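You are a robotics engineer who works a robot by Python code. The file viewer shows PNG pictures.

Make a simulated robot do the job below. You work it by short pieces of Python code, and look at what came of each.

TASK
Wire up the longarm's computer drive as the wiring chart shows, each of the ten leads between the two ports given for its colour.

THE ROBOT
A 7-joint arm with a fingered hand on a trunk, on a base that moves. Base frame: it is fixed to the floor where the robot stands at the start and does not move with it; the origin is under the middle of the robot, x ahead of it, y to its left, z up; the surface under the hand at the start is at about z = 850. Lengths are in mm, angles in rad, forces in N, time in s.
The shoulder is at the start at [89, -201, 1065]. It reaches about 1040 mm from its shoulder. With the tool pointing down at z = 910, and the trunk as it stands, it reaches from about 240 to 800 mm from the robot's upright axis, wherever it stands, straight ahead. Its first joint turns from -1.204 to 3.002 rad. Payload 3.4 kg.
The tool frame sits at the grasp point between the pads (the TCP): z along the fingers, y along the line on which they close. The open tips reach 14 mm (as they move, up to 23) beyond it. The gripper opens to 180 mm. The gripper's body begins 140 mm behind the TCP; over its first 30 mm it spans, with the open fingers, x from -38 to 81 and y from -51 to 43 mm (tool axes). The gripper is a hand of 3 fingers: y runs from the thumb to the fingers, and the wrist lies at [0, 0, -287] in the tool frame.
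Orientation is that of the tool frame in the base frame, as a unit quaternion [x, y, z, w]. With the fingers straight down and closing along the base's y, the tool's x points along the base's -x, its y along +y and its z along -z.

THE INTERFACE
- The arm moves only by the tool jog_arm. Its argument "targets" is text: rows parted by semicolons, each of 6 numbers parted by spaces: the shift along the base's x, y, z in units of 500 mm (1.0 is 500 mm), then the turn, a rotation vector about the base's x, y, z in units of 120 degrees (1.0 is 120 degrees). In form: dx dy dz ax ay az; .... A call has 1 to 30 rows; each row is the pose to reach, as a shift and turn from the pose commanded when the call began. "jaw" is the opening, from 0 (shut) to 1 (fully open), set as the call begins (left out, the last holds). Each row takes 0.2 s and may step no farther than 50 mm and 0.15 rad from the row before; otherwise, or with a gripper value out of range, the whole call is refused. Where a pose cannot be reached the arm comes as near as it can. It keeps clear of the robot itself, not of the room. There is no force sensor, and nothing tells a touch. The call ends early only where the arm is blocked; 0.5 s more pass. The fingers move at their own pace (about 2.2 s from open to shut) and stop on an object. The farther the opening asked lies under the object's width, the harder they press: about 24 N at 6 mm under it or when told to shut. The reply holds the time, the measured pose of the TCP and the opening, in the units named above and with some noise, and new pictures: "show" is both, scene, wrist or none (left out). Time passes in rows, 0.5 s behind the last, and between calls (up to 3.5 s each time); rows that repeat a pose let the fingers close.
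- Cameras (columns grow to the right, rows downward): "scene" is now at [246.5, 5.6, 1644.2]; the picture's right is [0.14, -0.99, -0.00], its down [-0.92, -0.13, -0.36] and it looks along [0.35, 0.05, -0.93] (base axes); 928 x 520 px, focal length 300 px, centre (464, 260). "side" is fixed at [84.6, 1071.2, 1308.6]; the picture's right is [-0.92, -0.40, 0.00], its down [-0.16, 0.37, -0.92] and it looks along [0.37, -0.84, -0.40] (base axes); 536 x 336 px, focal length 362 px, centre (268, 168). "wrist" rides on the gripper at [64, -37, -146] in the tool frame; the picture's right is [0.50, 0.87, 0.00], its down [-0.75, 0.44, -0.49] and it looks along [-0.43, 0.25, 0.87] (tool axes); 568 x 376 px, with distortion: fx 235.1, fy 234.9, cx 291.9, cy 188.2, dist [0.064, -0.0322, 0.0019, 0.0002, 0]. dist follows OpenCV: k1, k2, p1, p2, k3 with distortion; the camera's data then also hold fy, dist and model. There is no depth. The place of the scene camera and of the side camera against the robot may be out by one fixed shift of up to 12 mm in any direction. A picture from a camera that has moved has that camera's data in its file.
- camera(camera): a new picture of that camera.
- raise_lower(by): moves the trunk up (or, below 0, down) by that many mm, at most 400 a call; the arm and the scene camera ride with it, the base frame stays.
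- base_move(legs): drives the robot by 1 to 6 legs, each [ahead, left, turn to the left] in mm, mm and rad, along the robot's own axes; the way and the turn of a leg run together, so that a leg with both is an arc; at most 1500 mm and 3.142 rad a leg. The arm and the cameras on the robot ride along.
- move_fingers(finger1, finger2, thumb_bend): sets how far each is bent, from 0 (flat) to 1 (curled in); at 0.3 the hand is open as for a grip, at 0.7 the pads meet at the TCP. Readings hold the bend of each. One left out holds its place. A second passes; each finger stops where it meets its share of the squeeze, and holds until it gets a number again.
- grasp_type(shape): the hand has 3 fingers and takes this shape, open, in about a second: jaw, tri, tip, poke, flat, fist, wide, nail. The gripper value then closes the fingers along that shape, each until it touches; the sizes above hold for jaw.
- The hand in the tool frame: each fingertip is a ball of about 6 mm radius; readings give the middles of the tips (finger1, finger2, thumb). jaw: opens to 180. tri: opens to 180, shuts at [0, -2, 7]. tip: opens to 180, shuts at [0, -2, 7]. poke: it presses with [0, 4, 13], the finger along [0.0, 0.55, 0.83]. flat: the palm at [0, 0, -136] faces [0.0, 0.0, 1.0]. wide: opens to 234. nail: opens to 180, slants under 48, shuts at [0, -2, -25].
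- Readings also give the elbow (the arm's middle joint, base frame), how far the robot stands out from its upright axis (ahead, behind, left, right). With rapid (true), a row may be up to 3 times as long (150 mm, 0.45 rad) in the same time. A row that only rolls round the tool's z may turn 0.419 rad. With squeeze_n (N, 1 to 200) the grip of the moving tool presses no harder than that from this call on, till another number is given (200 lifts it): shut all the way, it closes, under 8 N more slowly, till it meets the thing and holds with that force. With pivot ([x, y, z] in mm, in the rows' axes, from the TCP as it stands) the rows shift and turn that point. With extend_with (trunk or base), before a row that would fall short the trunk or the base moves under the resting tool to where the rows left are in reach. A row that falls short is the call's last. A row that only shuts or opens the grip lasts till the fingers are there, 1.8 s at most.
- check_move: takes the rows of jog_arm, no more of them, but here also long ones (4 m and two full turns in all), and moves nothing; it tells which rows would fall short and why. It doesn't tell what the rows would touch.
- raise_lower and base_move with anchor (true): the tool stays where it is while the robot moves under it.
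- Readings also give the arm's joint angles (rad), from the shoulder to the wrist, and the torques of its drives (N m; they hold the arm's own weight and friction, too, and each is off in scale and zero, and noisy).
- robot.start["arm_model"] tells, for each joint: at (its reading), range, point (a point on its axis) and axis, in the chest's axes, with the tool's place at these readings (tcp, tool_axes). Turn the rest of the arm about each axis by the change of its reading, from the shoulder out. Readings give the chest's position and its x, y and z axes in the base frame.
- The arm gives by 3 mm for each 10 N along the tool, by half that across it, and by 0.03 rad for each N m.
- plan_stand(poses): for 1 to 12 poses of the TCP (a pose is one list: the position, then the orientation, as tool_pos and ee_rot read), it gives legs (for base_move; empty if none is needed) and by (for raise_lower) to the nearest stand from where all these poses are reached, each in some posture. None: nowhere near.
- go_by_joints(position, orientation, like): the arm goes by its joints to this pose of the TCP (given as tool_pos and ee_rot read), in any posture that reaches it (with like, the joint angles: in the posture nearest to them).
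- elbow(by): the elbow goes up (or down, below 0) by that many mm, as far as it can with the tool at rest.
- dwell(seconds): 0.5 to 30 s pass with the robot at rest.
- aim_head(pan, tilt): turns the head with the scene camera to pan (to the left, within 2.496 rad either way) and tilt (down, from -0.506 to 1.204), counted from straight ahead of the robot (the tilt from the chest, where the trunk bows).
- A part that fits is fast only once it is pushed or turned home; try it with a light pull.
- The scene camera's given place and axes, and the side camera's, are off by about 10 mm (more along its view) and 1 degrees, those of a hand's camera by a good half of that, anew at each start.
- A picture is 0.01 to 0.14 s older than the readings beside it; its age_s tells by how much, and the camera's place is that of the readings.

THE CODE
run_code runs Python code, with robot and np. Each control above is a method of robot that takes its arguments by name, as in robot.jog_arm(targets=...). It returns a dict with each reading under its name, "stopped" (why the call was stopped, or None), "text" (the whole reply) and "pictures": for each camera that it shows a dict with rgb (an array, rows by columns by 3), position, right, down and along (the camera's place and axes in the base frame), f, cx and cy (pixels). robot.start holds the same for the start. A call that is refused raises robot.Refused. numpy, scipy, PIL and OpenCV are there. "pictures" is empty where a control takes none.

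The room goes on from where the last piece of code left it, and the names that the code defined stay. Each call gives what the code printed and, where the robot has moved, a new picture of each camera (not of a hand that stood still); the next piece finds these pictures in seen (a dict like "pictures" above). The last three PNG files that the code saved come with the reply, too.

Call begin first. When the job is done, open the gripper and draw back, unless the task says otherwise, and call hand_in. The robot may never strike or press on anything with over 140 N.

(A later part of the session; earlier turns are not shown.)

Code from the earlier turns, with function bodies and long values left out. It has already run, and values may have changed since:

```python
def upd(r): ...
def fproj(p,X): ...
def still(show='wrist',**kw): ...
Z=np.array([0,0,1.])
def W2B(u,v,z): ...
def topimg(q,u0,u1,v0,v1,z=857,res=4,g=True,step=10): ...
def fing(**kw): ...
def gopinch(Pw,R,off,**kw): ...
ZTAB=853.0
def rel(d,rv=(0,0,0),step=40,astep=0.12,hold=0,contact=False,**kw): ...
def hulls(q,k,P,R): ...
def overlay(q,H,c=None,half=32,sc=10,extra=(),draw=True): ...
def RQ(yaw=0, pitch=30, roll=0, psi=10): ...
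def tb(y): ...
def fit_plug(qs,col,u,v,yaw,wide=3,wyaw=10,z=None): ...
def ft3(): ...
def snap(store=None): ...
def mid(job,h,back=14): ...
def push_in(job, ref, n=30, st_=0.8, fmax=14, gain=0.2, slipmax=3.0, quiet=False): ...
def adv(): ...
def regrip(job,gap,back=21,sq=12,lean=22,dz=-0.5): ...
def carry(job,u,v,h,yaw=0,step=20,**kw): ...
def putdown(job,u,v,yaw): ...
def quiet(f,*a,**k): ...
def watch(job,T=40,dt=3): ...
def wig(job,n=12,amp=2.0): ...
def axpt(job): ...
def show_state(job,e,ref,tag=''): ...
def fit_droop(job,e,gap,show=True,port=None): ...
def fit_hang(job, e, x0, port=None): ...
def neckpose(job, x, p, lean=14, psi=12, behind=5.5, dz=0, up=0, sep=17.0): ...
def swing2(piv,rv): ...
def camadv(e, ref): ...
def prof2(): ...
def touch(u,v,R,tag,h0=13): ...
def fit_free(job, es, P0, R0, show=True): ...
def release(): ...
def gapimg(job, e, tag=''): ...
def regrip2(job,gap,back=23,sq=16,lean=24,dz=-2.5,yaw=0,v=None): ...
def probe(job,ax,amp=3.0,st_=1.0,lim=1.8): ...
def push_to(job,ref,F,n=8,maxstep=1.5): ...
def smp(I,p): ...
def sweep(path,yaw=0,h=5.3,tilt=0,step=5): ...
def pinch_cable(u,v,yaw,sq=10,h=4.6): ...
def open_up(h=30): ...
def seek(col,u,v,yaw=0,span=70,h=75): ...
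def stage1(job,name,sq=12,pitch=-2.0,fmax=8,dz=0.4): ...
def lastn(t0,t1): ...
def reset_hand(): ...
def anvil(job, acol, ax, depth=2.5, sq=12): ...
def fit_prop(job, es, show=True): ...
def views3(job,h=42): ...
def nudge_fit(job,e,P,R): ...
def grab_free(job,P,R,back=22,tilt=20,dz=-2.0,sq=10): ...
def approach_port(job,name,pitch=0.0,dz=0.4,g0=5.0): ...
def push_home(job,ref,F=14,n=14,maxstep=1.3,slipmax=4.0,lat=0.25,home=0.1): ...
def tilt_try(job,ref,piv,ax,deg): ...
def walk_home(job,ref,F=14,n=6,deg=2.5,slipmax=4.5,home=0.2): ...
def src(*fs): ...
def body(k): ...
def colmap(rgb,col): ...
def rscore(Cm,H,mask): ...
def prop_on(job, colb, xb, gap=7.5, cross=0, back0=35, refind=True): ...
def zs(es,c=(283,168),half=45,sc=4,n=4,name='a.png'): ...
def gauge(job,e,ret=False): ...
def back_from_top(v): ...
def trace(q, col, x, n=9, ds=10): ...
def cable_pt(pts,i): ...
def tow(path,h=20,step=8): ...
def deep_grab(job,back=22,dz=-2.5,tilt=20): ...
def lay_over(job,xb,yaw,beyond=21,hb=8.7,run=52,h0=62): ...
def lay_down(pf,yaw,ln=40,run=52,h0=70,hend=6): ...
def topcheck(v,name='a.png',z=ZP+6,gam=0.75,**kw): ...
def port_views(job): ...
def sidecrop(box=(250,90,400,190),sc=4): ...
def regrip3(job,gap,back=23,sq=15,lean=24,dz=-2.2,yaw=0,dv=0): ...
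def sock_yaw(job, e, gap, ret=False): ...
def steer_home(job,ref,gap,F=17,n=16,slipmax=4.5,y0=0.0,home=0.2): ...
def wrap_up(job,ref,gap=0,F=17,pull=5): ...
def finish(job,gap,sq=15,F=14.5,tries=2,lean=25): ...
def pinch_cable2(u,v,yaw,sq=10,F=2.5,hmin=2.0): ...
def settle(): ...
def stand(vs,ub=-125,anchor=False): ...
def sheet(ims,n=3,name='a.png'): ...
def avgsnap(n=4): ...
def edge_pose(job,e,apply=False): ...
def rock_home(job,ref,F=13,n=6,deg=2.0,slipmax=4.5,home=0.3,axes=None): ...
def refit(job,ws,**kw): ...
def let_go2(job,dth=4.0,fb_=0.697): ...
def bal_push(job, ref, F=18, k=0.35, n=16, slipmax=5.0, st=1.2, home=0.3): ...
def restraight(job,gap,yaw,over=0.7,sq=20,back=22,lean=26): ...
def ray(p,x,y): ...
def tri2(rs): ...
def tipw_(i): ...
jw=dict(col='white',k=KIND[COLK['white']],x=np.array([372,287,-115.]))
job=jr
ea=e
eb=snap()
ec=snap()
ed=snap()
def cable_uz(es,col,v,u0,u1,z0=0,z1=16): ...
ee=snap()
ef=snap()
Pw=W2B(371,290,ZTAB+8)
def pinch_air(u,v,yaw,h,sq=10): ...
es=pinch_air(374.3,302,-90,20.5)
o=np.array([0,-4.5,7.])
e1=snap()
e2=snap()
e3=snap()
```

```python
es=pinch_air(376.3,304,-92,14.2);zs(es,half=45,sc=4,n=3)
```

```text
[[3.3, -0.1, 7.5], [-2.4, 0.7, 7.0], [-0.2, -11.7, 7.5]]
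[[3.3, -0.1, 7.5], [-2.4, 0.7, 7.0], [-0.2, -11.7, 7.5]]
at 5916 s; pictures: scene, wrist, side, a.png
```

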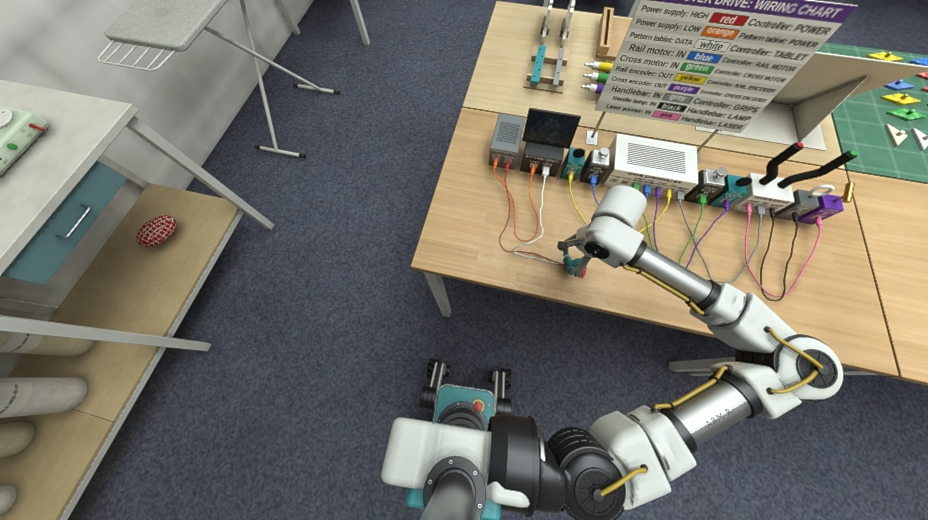

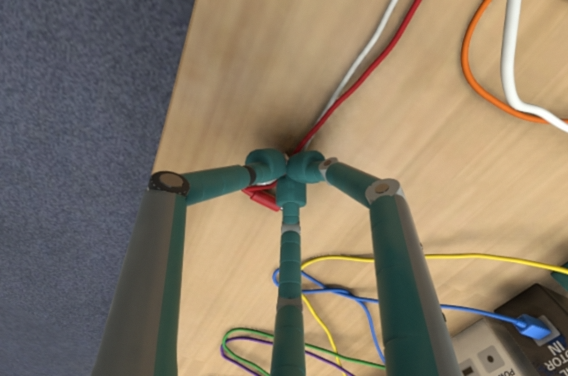

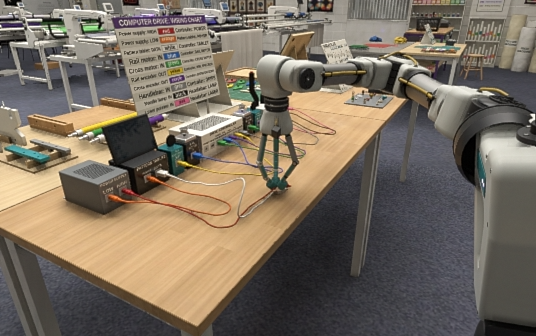

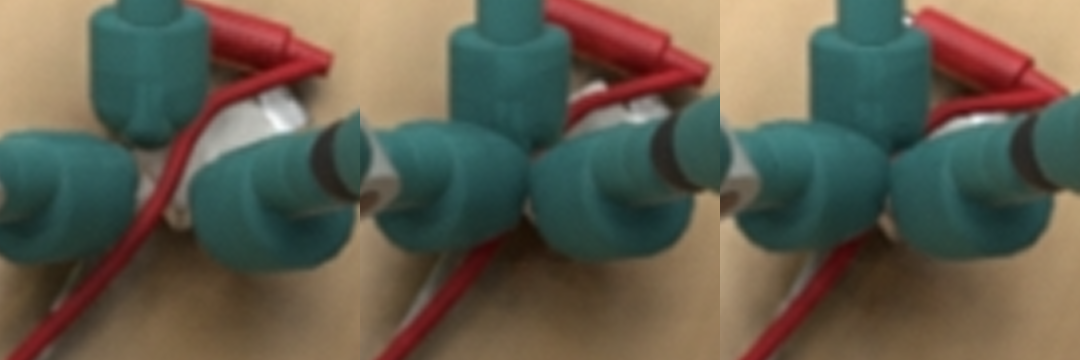

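```python
yw=-92;d=np.array([np.cos(np.radians(-105)),np.sin(np.radians(-105))]);pf=np.array([375.5,313.]);es=[]
tow([(375,298,yw)],h=45);es.append(tow([(*(pf+44*d),yw)],h=72,step=10));print(ft3())
for s_,h in((44,52),(34,43),(21,34),(10,27),(0,21)):
    e=tow([(*(pf+s_*d),yw)],h=h,step=6);es.append(e)
print(ft3());zs(es,half=80,sc=3,n=3)
```

```text
[[3.3, -0.1, 7.5], [-2.4, 0.7, 7.0], [-0.2, -11.7, 7.5]]
[[3.3, -0.1, 7.5], [-2.4, 0.7, 7.0], [-0.2, -11.7, 7.5]]
at 5926 s; pictures: scene, wrist, side, a.png
```

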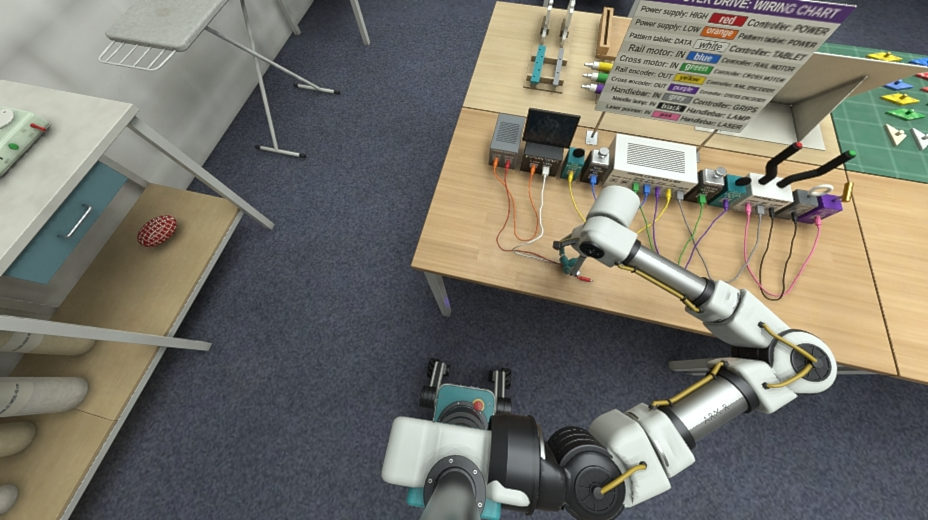

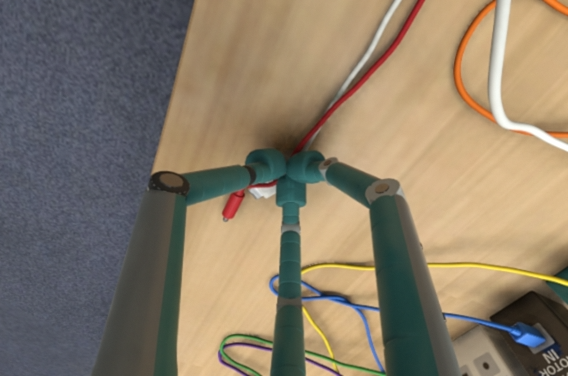

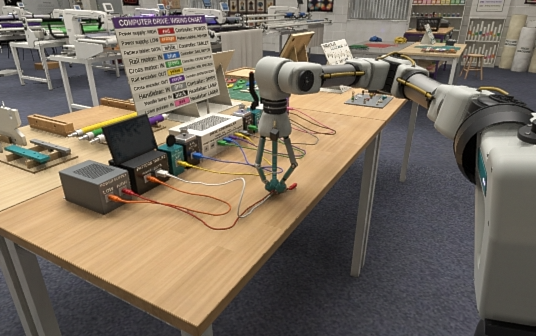

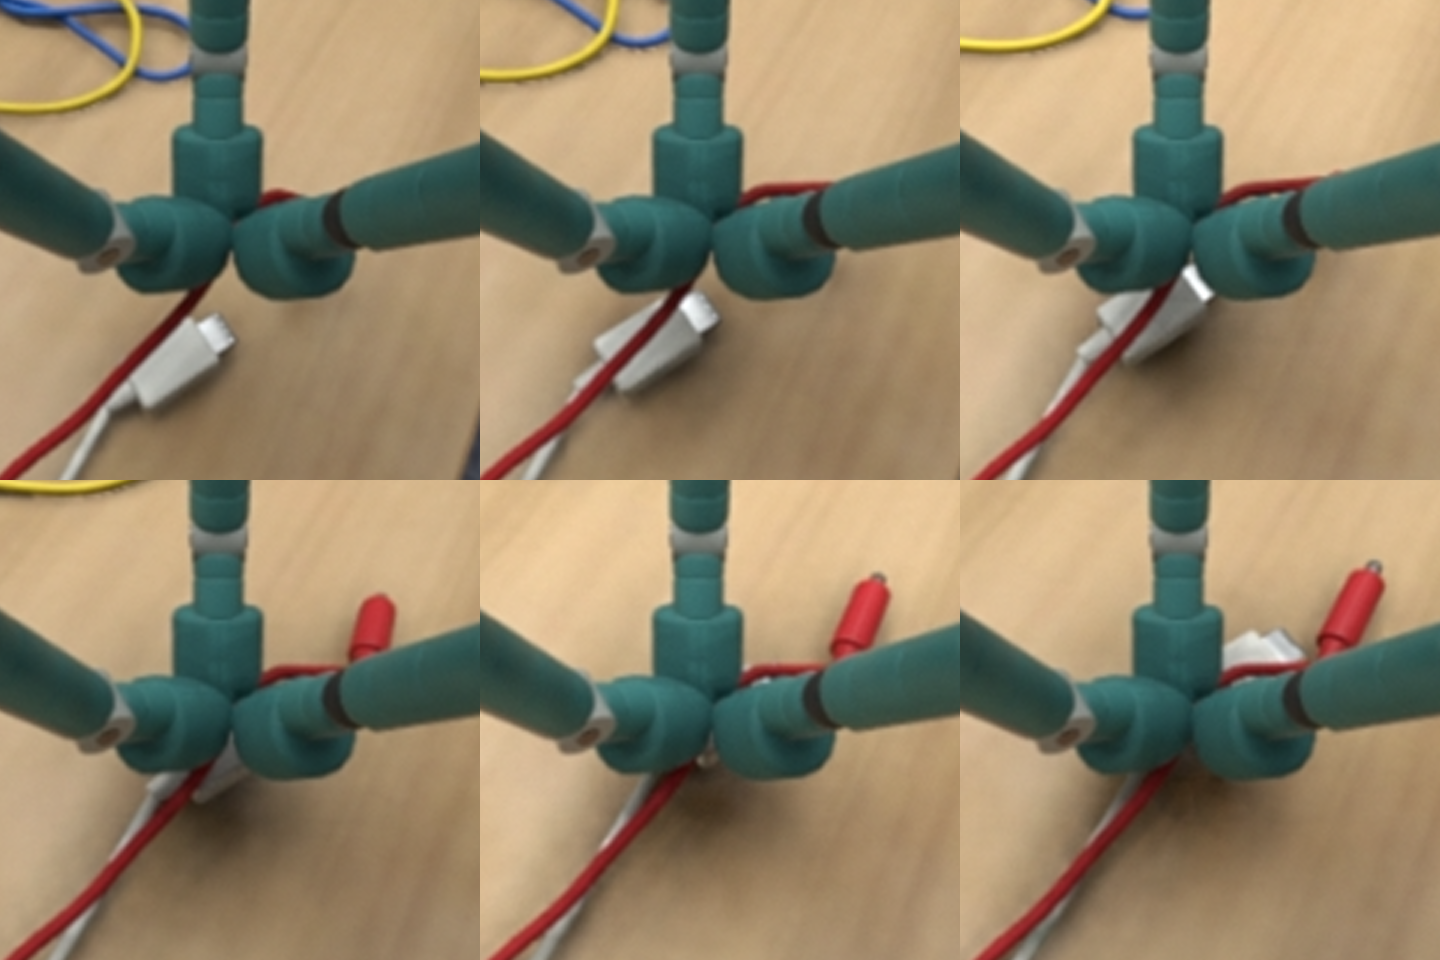

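```python
e1=tow([(377,314,yw)],h=14.7,step=3);open_up(25)
job['x']=np.array([356,248,-100.])
gopinch(mid(job,45,14),RQ(-100,12,0,0),np.array([-3,-6,7.]),step=30);e=snap()
x,PR,s=fit_plug([e['q']],'red',*job['x'],wide=14,wyaw=30,z=ZTAB+8.5);print('lies at',np.round(x,1),round(s,2));job['x']=x
zs([e1,e],half=80,sc=4,n=2)
```

```text
lies at [348.8 259.  -86.3] 0.69
at 5932 s; pictures: scene, wrist, side, a.png
```

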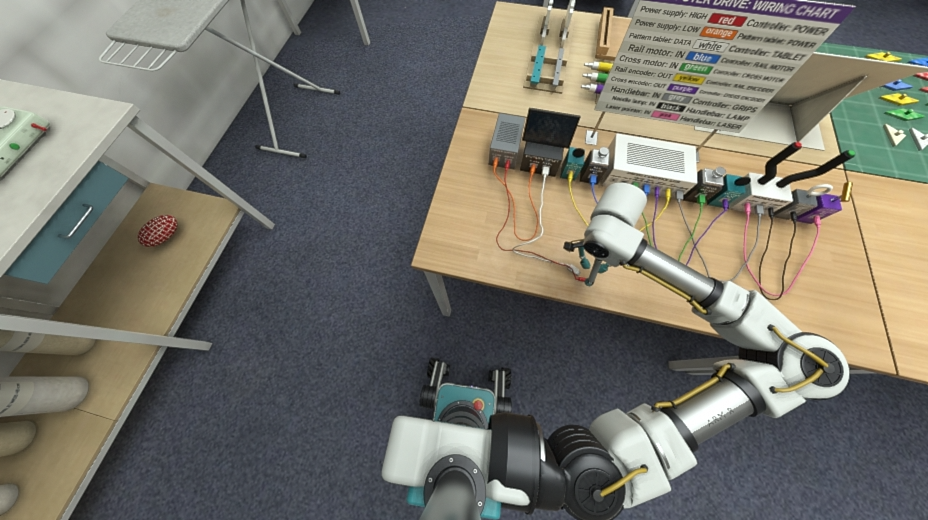

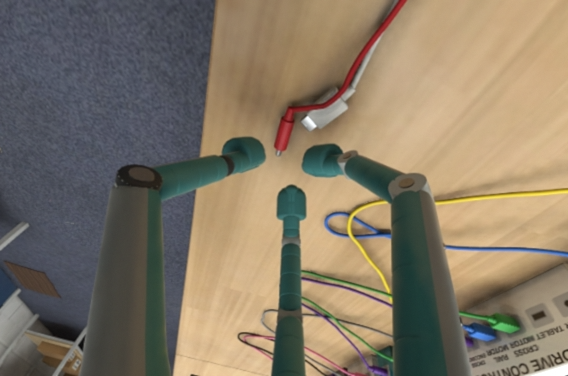

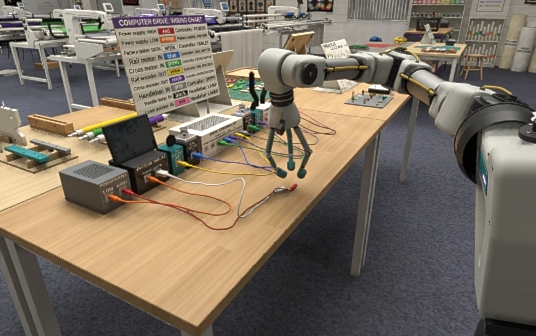

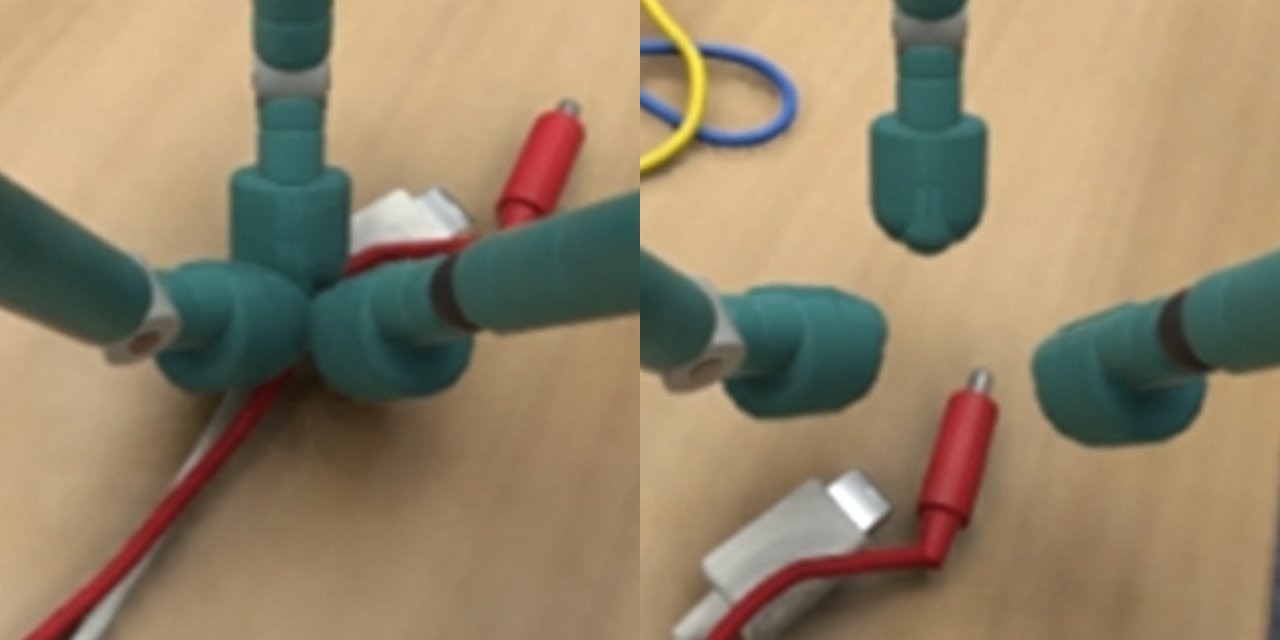

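```python
es=views3(job);P,R=fit_prop(job,es,show=False);ims=[overlay(e['q'],hulls(e['q'],job['k'],P,R),half=50,sc=5) for e in es]
x,PR,s=fit_plug([es[2]['q']],'white',*jw['x'],wide=8,wyaw=15);print('white',np.round(x,1),s);jw['x']=x
sheet(ims+[topimg(es[2]['q'],320,400,230,320,z=ZTAB+7,res=5.5)],2)
```

```text
front [349.5 244.7 859. ] pitch -1.6 yaw -86.4 score 6.08; axis at the grip 6.6 over the table
white [ 374.   290.1 -116.3] 0.2088735699654625
at 5942 s; pictures: scene, wrist, side, a.png
```

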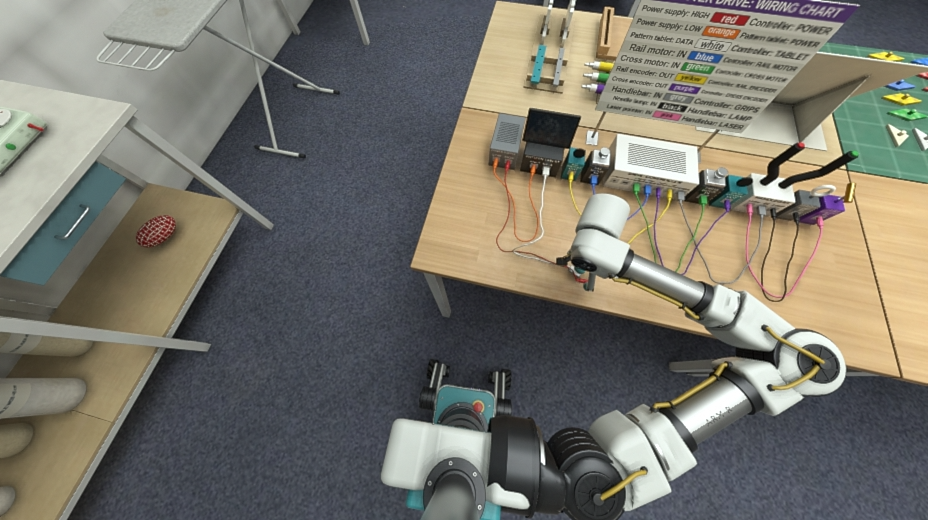

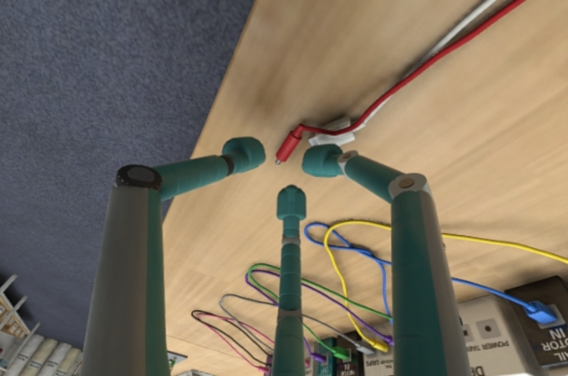

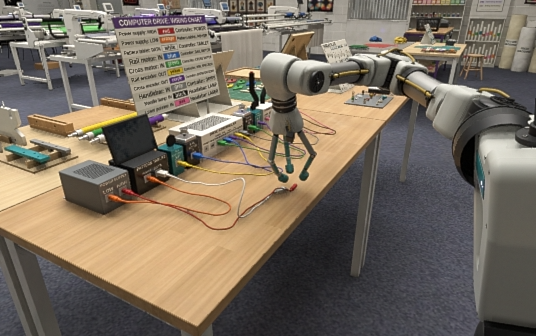

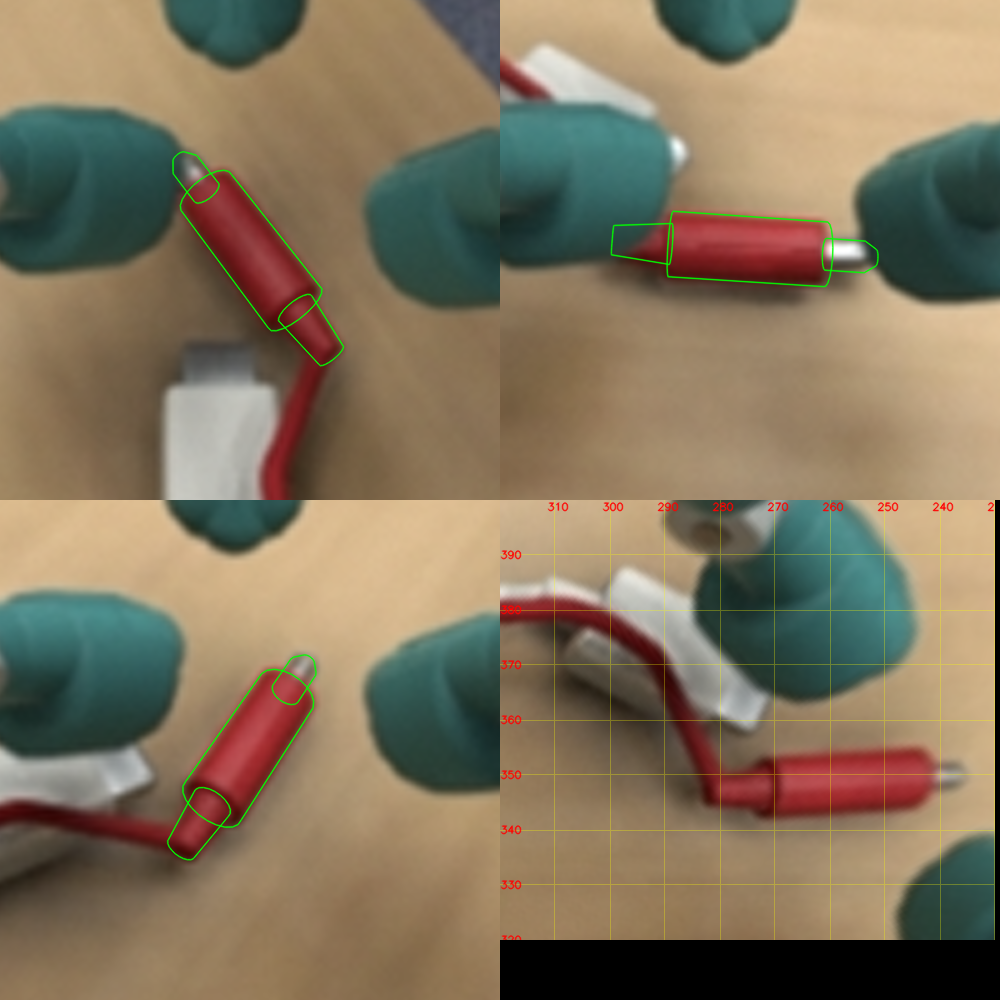

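```python
for v in (288,292,296,300,305,310,315,320,330): print(v,[float(a) for a in cable_uz(es,'red',v,355,395,0,30)])
gopinch(W2B(376,302,ZTAB+42),RQ(-105,0,0,0),np.array([0,-4.5,7.]),step=30);e=snap()
sheet([topimg(e['q'],340,400,270,340,z=ZTAB+z_,res=7) for z_ in (12,17)],2)
```

```text
288 [358.5, 10.75, 0.77]
292 [363.25, 0.0, 0.77]
296 [368.5, 15.75, 0.83]
300 [371.0, 17.0, 1.06]
305 [373.25, 18.25, 1.63]
310 [375.0, 18.75, 2.04]
315 [375.5, 19.0, 2.18]
320 [375.5, 18.25, 2.23]
330 [376.75, 15.5, 2.01]
at 5943 s; pictures: scene, wrist, side, a.png
```

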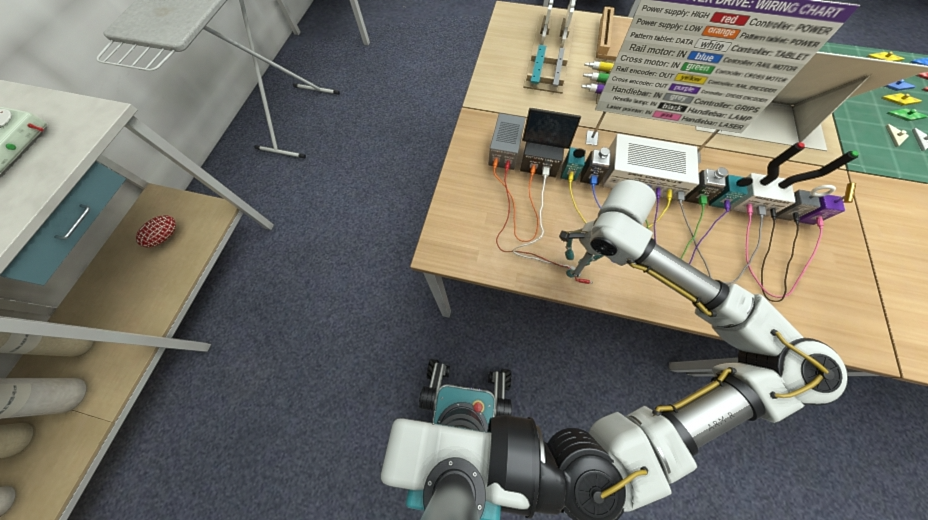

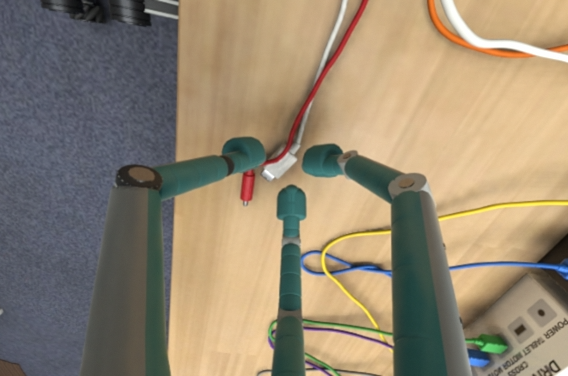

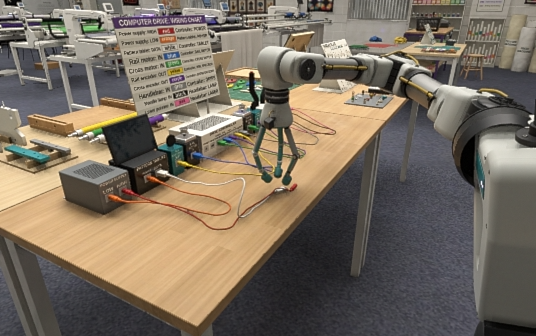

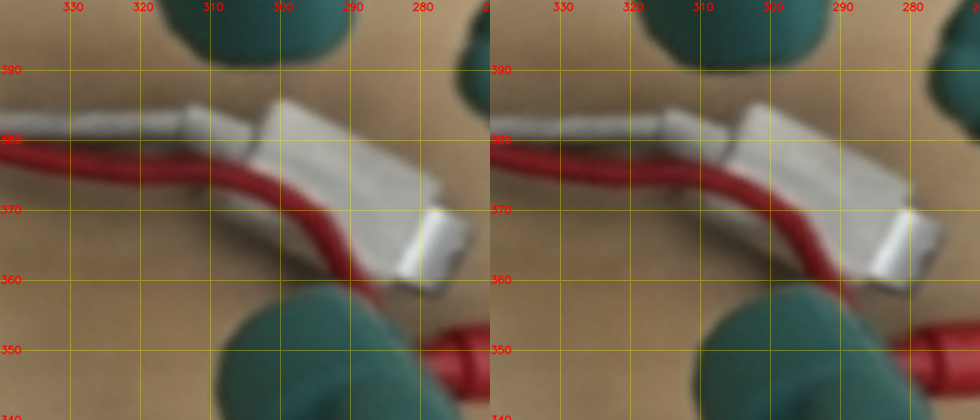

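```python
gopinch(W2B(374,306,ZTAB+50),RQ(-20,0,0,0),np.array([0,-4.5,7.]),step=30)
es=pinch_air(373.8,306,72,14.2);zs(es,half=70,sc=3,n=3)
```

```text
[[5.9, 3.4, 8.1], [0.2, 4.1, 6.9], [0.8, -7.5, 6.5]]
[[5.9, 3.4, 8.1], [0.2, 4.1, 6.9], [0.5, -7.1, 8.7]]
at 5959 s; pictures: scene, wrist, side, a.png
```

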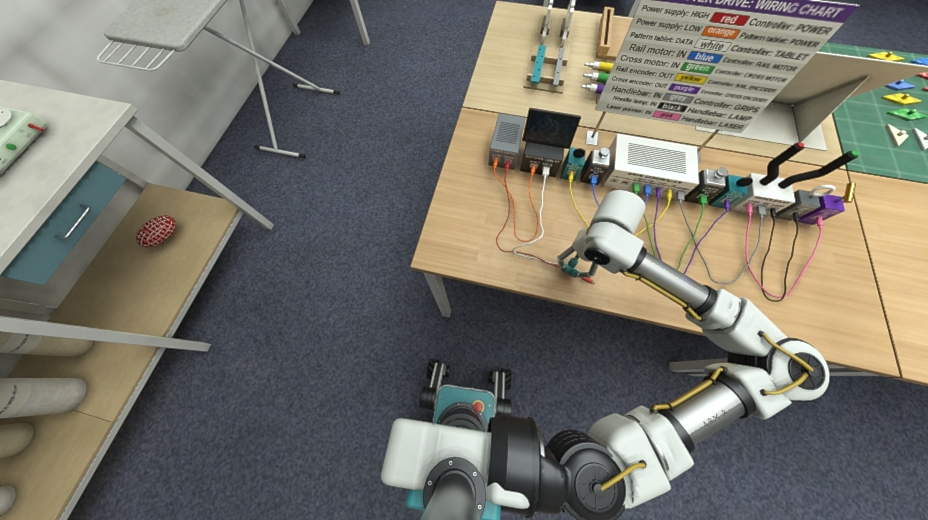

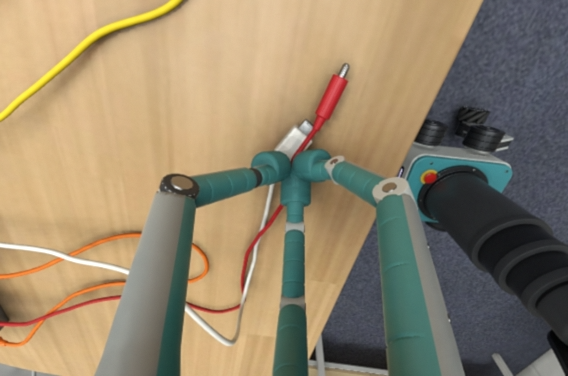

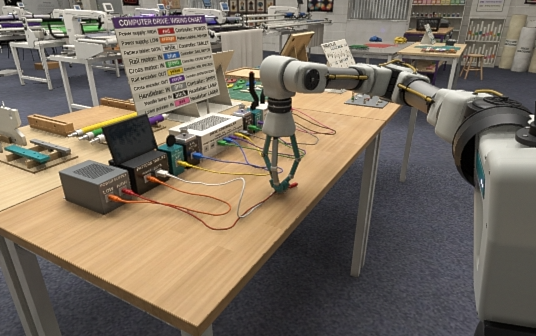

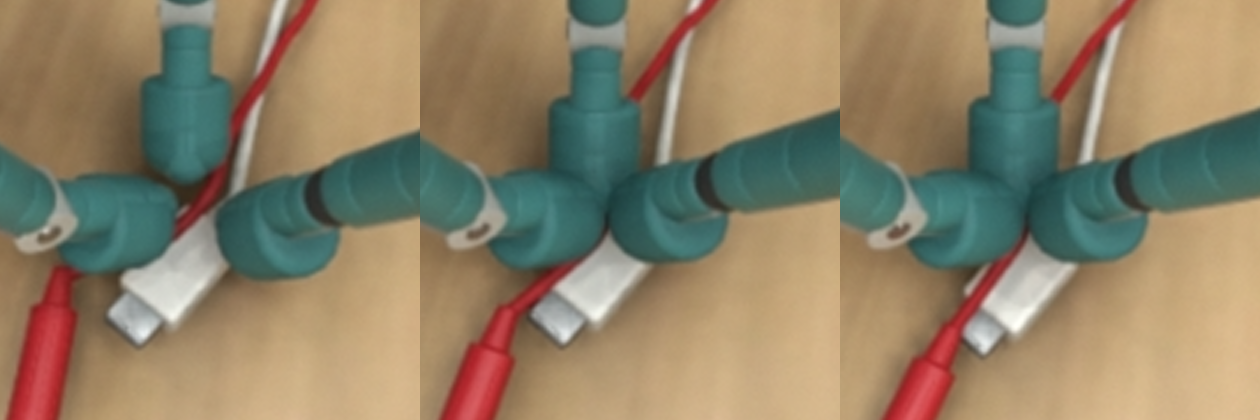

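```python
im0=topimg(es[2]['q'],335,400,225,315,z=ZTAB+10,res=6)
e=tow([(379,309,72)],h=24,step=4);im1=topimg(e['q'],335,400,225,315,z=ZTAB+10,res=6)
e=tow([(379,309,72)],h=17,step=3);im2=topimg(e['q'],335,400,225,315,z=ZTAB+9,res=6)
print(ft3());sheet([im0,im1,im2],3)
```

```text
[[5.9, 3.4, 8.1], [0.2, 4.1, 6.9], [0.5, -7.1, 8.7]]
at 5961 s; pictures: scene, wrist, side, a.png
```

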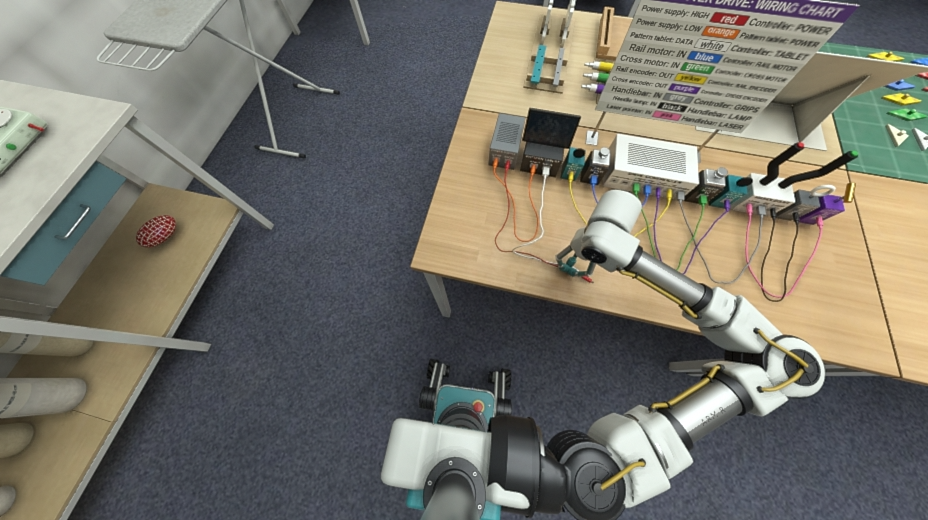

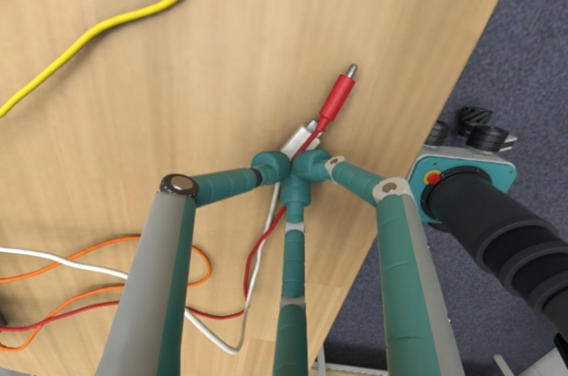

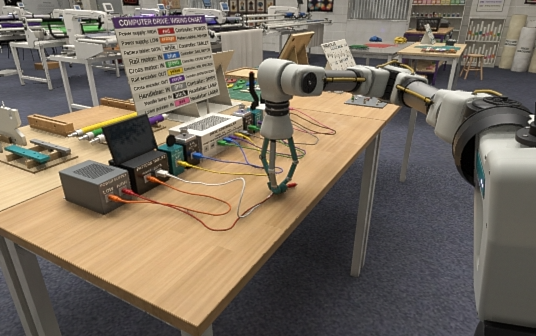

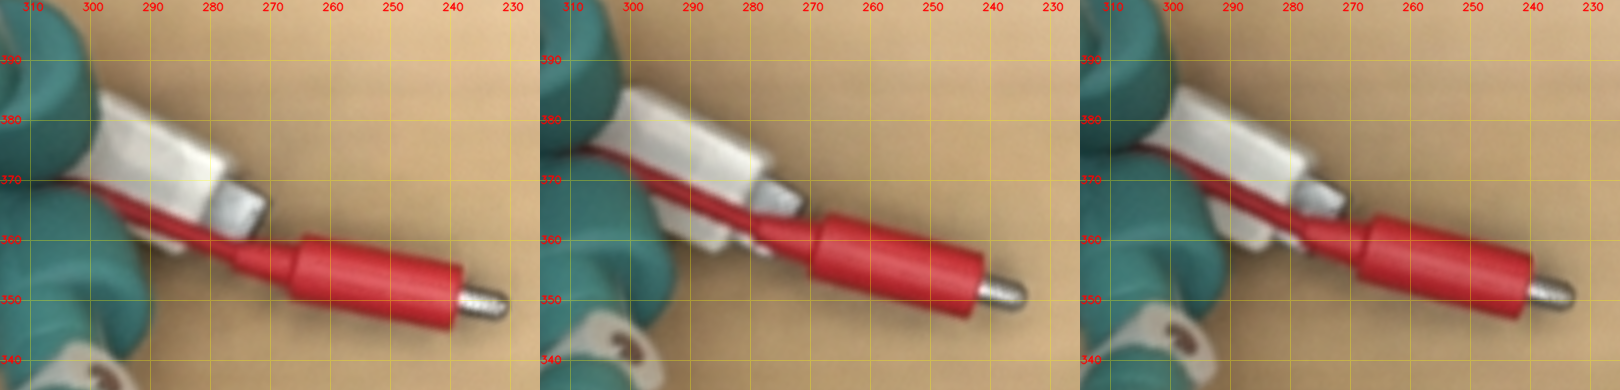

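```python
e=tow([(383,306.5,72)],h=18,step=3);im0=topimg(e['q'],335,400,225,315,z=ZTAB+9,res=6)
e=tow([(383,306.5,72)],h=14.7,step=3);im1=topimg(e['q'],335,400,225,315,z=ZTAB+9,res=6)
still('none',squeeze_n=200);fing(finger1=0.695,finger2=0.695,thumb_bend=tb(-14));e=snap();im2=topimg(e['q'],335,400,225,315,z=ZTAB+9,res=6)
open_up(28);e=snap();im3=topimg(e['q'],335,400,225,315,z=ZTAB+9,res=6)
sheet([im0,im1,im2,im3],2)
```

```text
at 5971 s; pictures: scene, wrist, side, a.png
```

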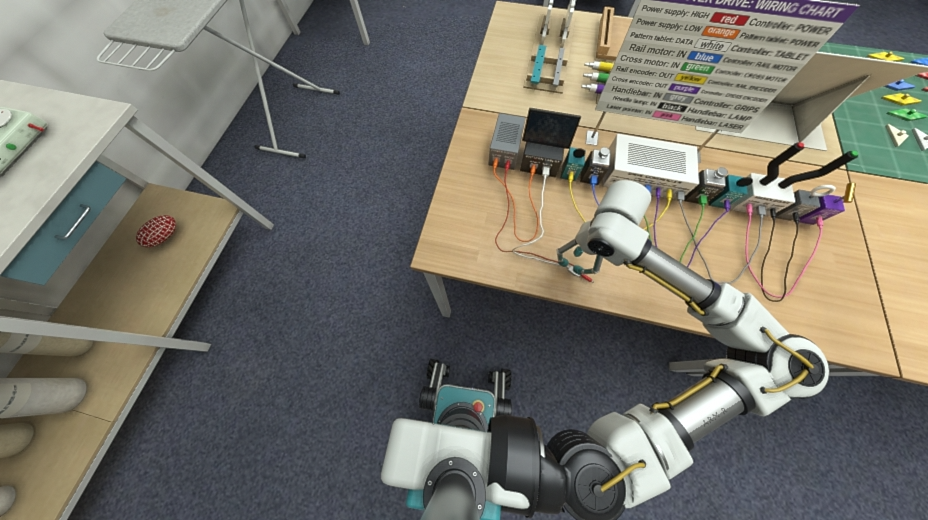

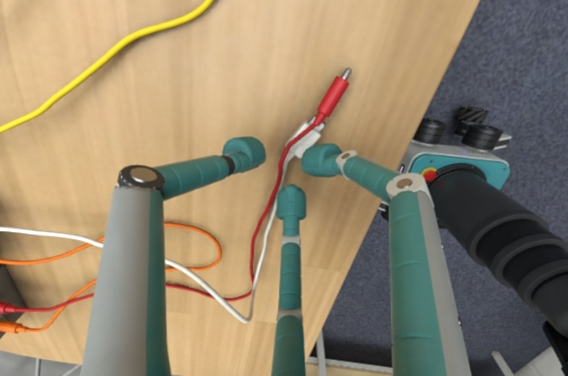

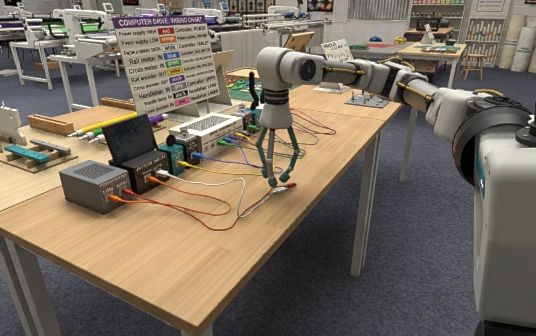

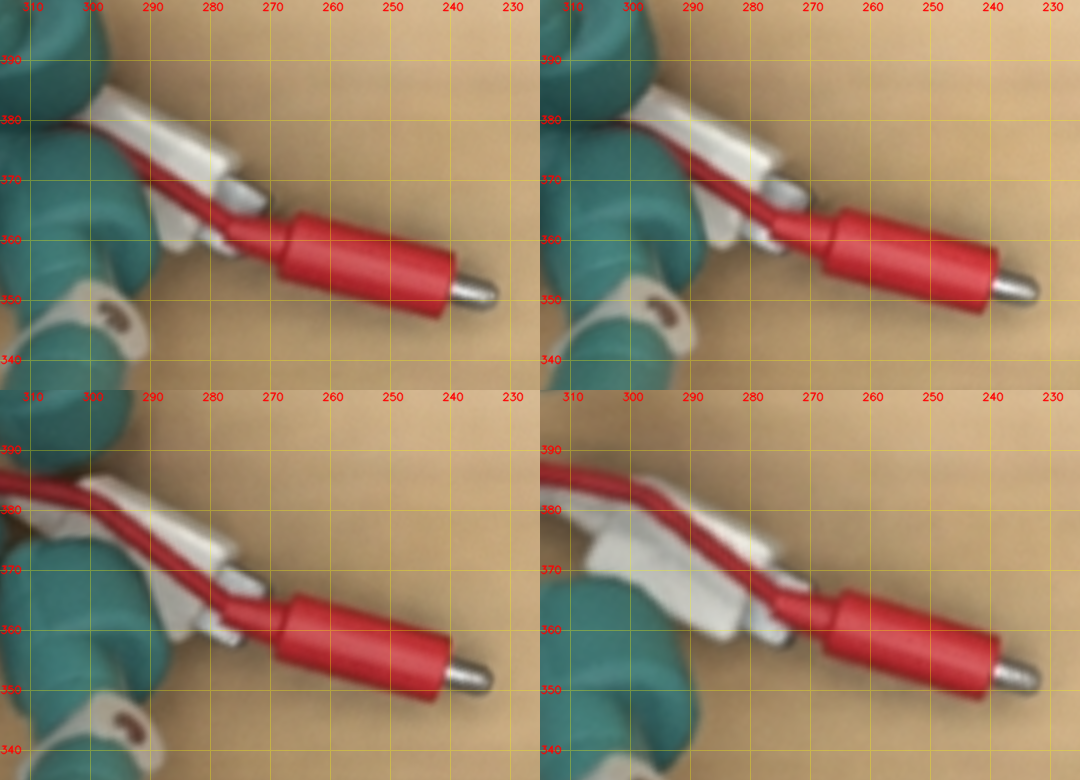

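```python
x,PR,s=fit_plug([e['q']],'red',358,253,-107,wide=5,wyaw=10,z=ZTAB+7.5);print('lies at',np.round(x,1),round(s,2));job['x']=x
gopinch(W2B(370,275,ZTAB+55),RQ(-30,5,0,0),np.array([0,-4.5,7.]),step=30)
deep_grab(job,back=21.5,dz=-2.4)
```

```text
lies at [ 357.1  252.8 -107.2] 0.82
front [354.3 239.3 858.7] pitch -10.7 yaw -109.1 score 5.91; axis at the grip 9.8 over the table
nudge [ 0.8 -0.7]
nudge [0.2 0.7]
3 N [[4.6, 3.1, 6.7], [-5.4, 2.5, 7.0], [0.5, -18.4, 7.3]]
10 N [[3.7, 3.1, 7.0], [-3.8, 2.3, 7.3], [-0.1, -17.0, 6.1]] [-0.  -0.1 -0.1]
hand fit: shift [1.32 0.33 0.13] yaw,pitch,roll [-1.75 -0.75  0.  ] score 5.62 0.31
in hand [-20.04  -7.2   12.18] [-0.93 -0.03  0.35] tips on plug [[-24.3, 9.6, -3.6], [-17.2, 9.0, -1.2], [-20.5, -10.4, -1.4]]
at 5998 s; pictures: scene, wrist, side, a.png
```

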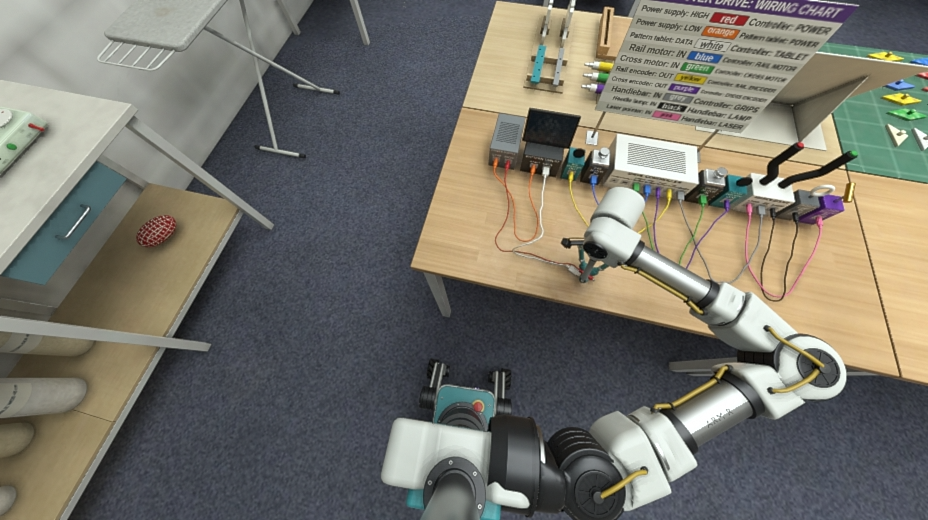

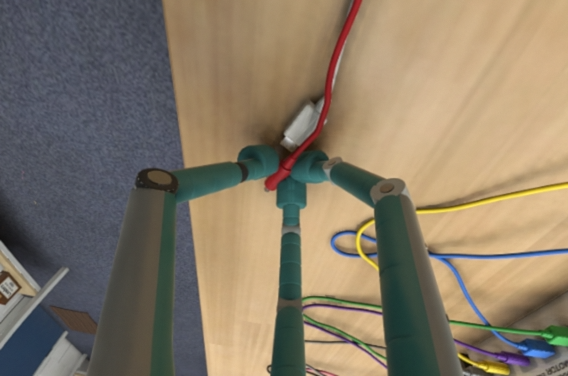

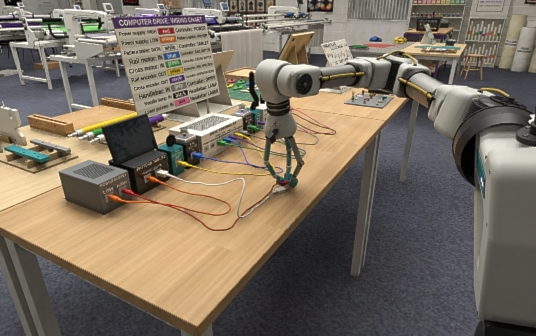

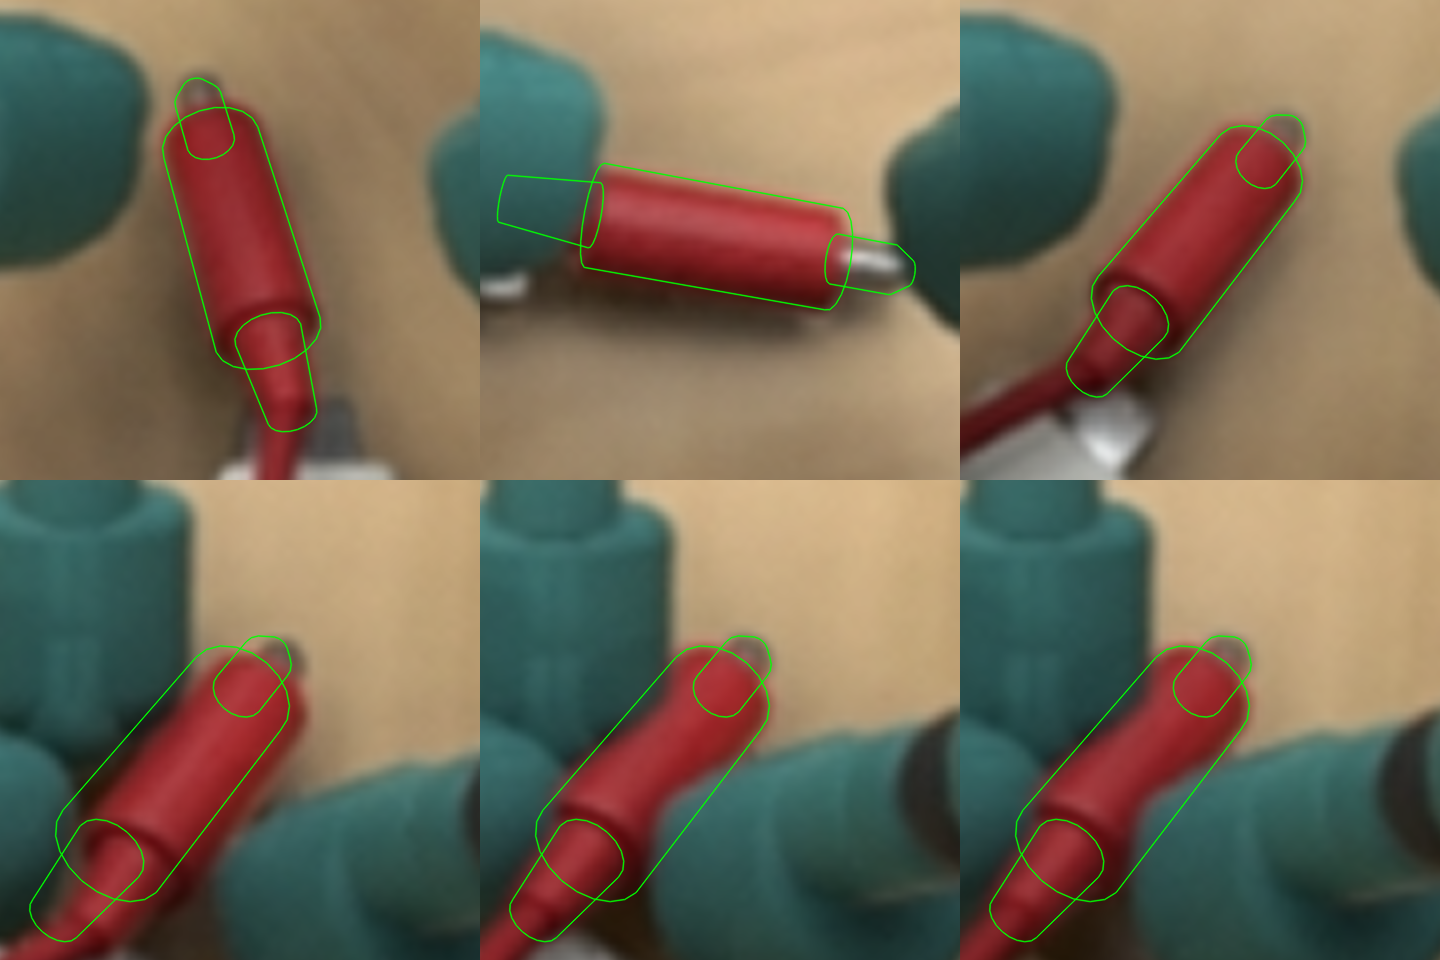

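```python
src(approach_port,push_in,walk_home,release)
e=carry(job,362,240,45,yaw=-100,step=10);e=carry(job,430,235,50,yaw=-65,step=15);e=carry(job,500,225,50,yaw=-30,step=15)
```

```text
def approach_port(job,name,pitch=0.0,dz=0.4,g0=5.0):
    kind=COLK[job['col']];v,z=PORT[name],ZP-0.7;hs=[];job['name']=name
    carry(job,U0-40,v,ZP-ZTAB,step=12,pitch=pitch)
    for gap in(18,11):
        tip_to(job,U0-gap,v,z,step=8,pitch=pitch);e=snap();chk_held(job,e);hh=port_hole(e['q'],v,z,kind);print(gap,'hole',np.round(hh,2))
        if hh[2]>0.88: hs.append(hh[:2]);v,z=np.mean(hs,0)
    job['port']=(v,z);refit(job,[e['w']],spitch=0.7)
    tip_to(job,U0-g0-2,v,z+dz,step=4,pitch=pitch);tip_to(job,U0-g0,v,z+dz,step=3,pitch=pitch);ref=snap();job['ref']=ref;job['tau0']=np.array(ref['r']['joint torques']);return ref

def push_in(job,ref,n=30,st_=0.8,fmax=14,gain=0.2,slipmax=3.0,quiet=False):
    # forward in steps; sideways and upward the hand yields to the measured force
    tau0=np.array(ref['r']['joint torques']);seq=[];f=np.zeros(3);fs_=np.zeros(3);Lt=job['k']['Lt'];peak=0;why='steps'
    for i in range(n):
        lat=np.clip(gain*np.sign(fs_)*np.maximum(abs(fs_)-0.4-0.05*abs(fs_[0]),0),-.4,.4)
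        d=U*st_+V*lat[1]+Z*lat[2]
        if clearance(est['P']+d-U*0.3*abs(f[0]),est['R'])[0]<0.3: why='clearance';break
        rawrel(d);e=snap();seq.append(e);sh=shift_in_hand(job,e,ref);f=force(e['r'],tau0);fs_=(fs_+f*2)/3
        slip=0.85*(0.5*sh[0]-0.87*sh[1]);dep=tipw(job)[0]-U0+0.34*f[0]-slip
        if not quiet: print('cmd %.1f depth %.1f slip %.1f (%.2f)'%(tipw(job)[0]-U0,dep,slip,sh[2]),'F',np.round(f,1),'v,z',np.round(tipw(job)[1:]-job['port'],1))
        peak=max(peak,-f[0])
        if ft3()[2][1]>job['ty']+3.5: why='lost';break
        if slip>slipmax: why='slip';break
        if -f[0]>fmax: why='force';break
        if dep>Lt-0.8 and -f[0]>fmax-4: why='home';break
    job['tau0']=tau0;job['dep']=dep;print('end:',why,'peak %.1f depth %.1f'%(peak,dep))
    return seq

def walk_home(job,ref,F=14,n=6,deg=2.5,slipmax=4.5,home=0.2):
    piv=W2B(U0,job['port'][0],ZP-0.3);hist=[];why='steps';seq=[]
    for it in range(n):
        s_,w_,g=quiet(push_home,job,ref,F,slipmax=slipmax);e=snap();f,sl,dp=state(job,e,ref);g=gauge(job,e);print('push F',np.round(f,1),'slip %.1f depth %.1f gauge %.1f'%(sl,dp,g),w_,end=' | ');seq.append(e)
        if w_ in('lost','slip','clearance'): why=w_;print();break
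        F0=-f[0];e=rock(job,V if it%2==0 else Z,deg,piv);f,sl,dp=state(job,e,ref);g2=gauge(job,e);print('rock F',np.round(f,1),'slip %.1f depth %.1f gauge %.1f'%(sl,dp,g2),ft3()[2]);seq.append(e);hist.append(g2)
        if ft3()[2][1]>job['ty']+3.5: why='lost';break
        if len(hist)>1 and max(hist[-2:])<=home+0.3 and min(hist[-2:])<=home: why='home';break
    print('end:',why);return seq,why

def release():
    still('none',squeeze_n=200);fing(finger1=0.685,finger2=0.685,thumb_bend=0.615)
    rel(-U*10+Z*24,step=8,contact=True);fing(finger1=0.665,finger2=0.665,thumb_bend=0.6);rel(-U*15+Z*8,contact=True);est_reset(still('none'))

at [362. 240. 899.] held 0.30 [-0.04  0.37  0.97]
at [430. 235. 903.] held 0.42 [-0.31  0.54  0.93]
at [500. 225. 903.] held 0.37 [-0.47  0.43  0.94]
at 6004 s; pictures: scene, wrist, side
```

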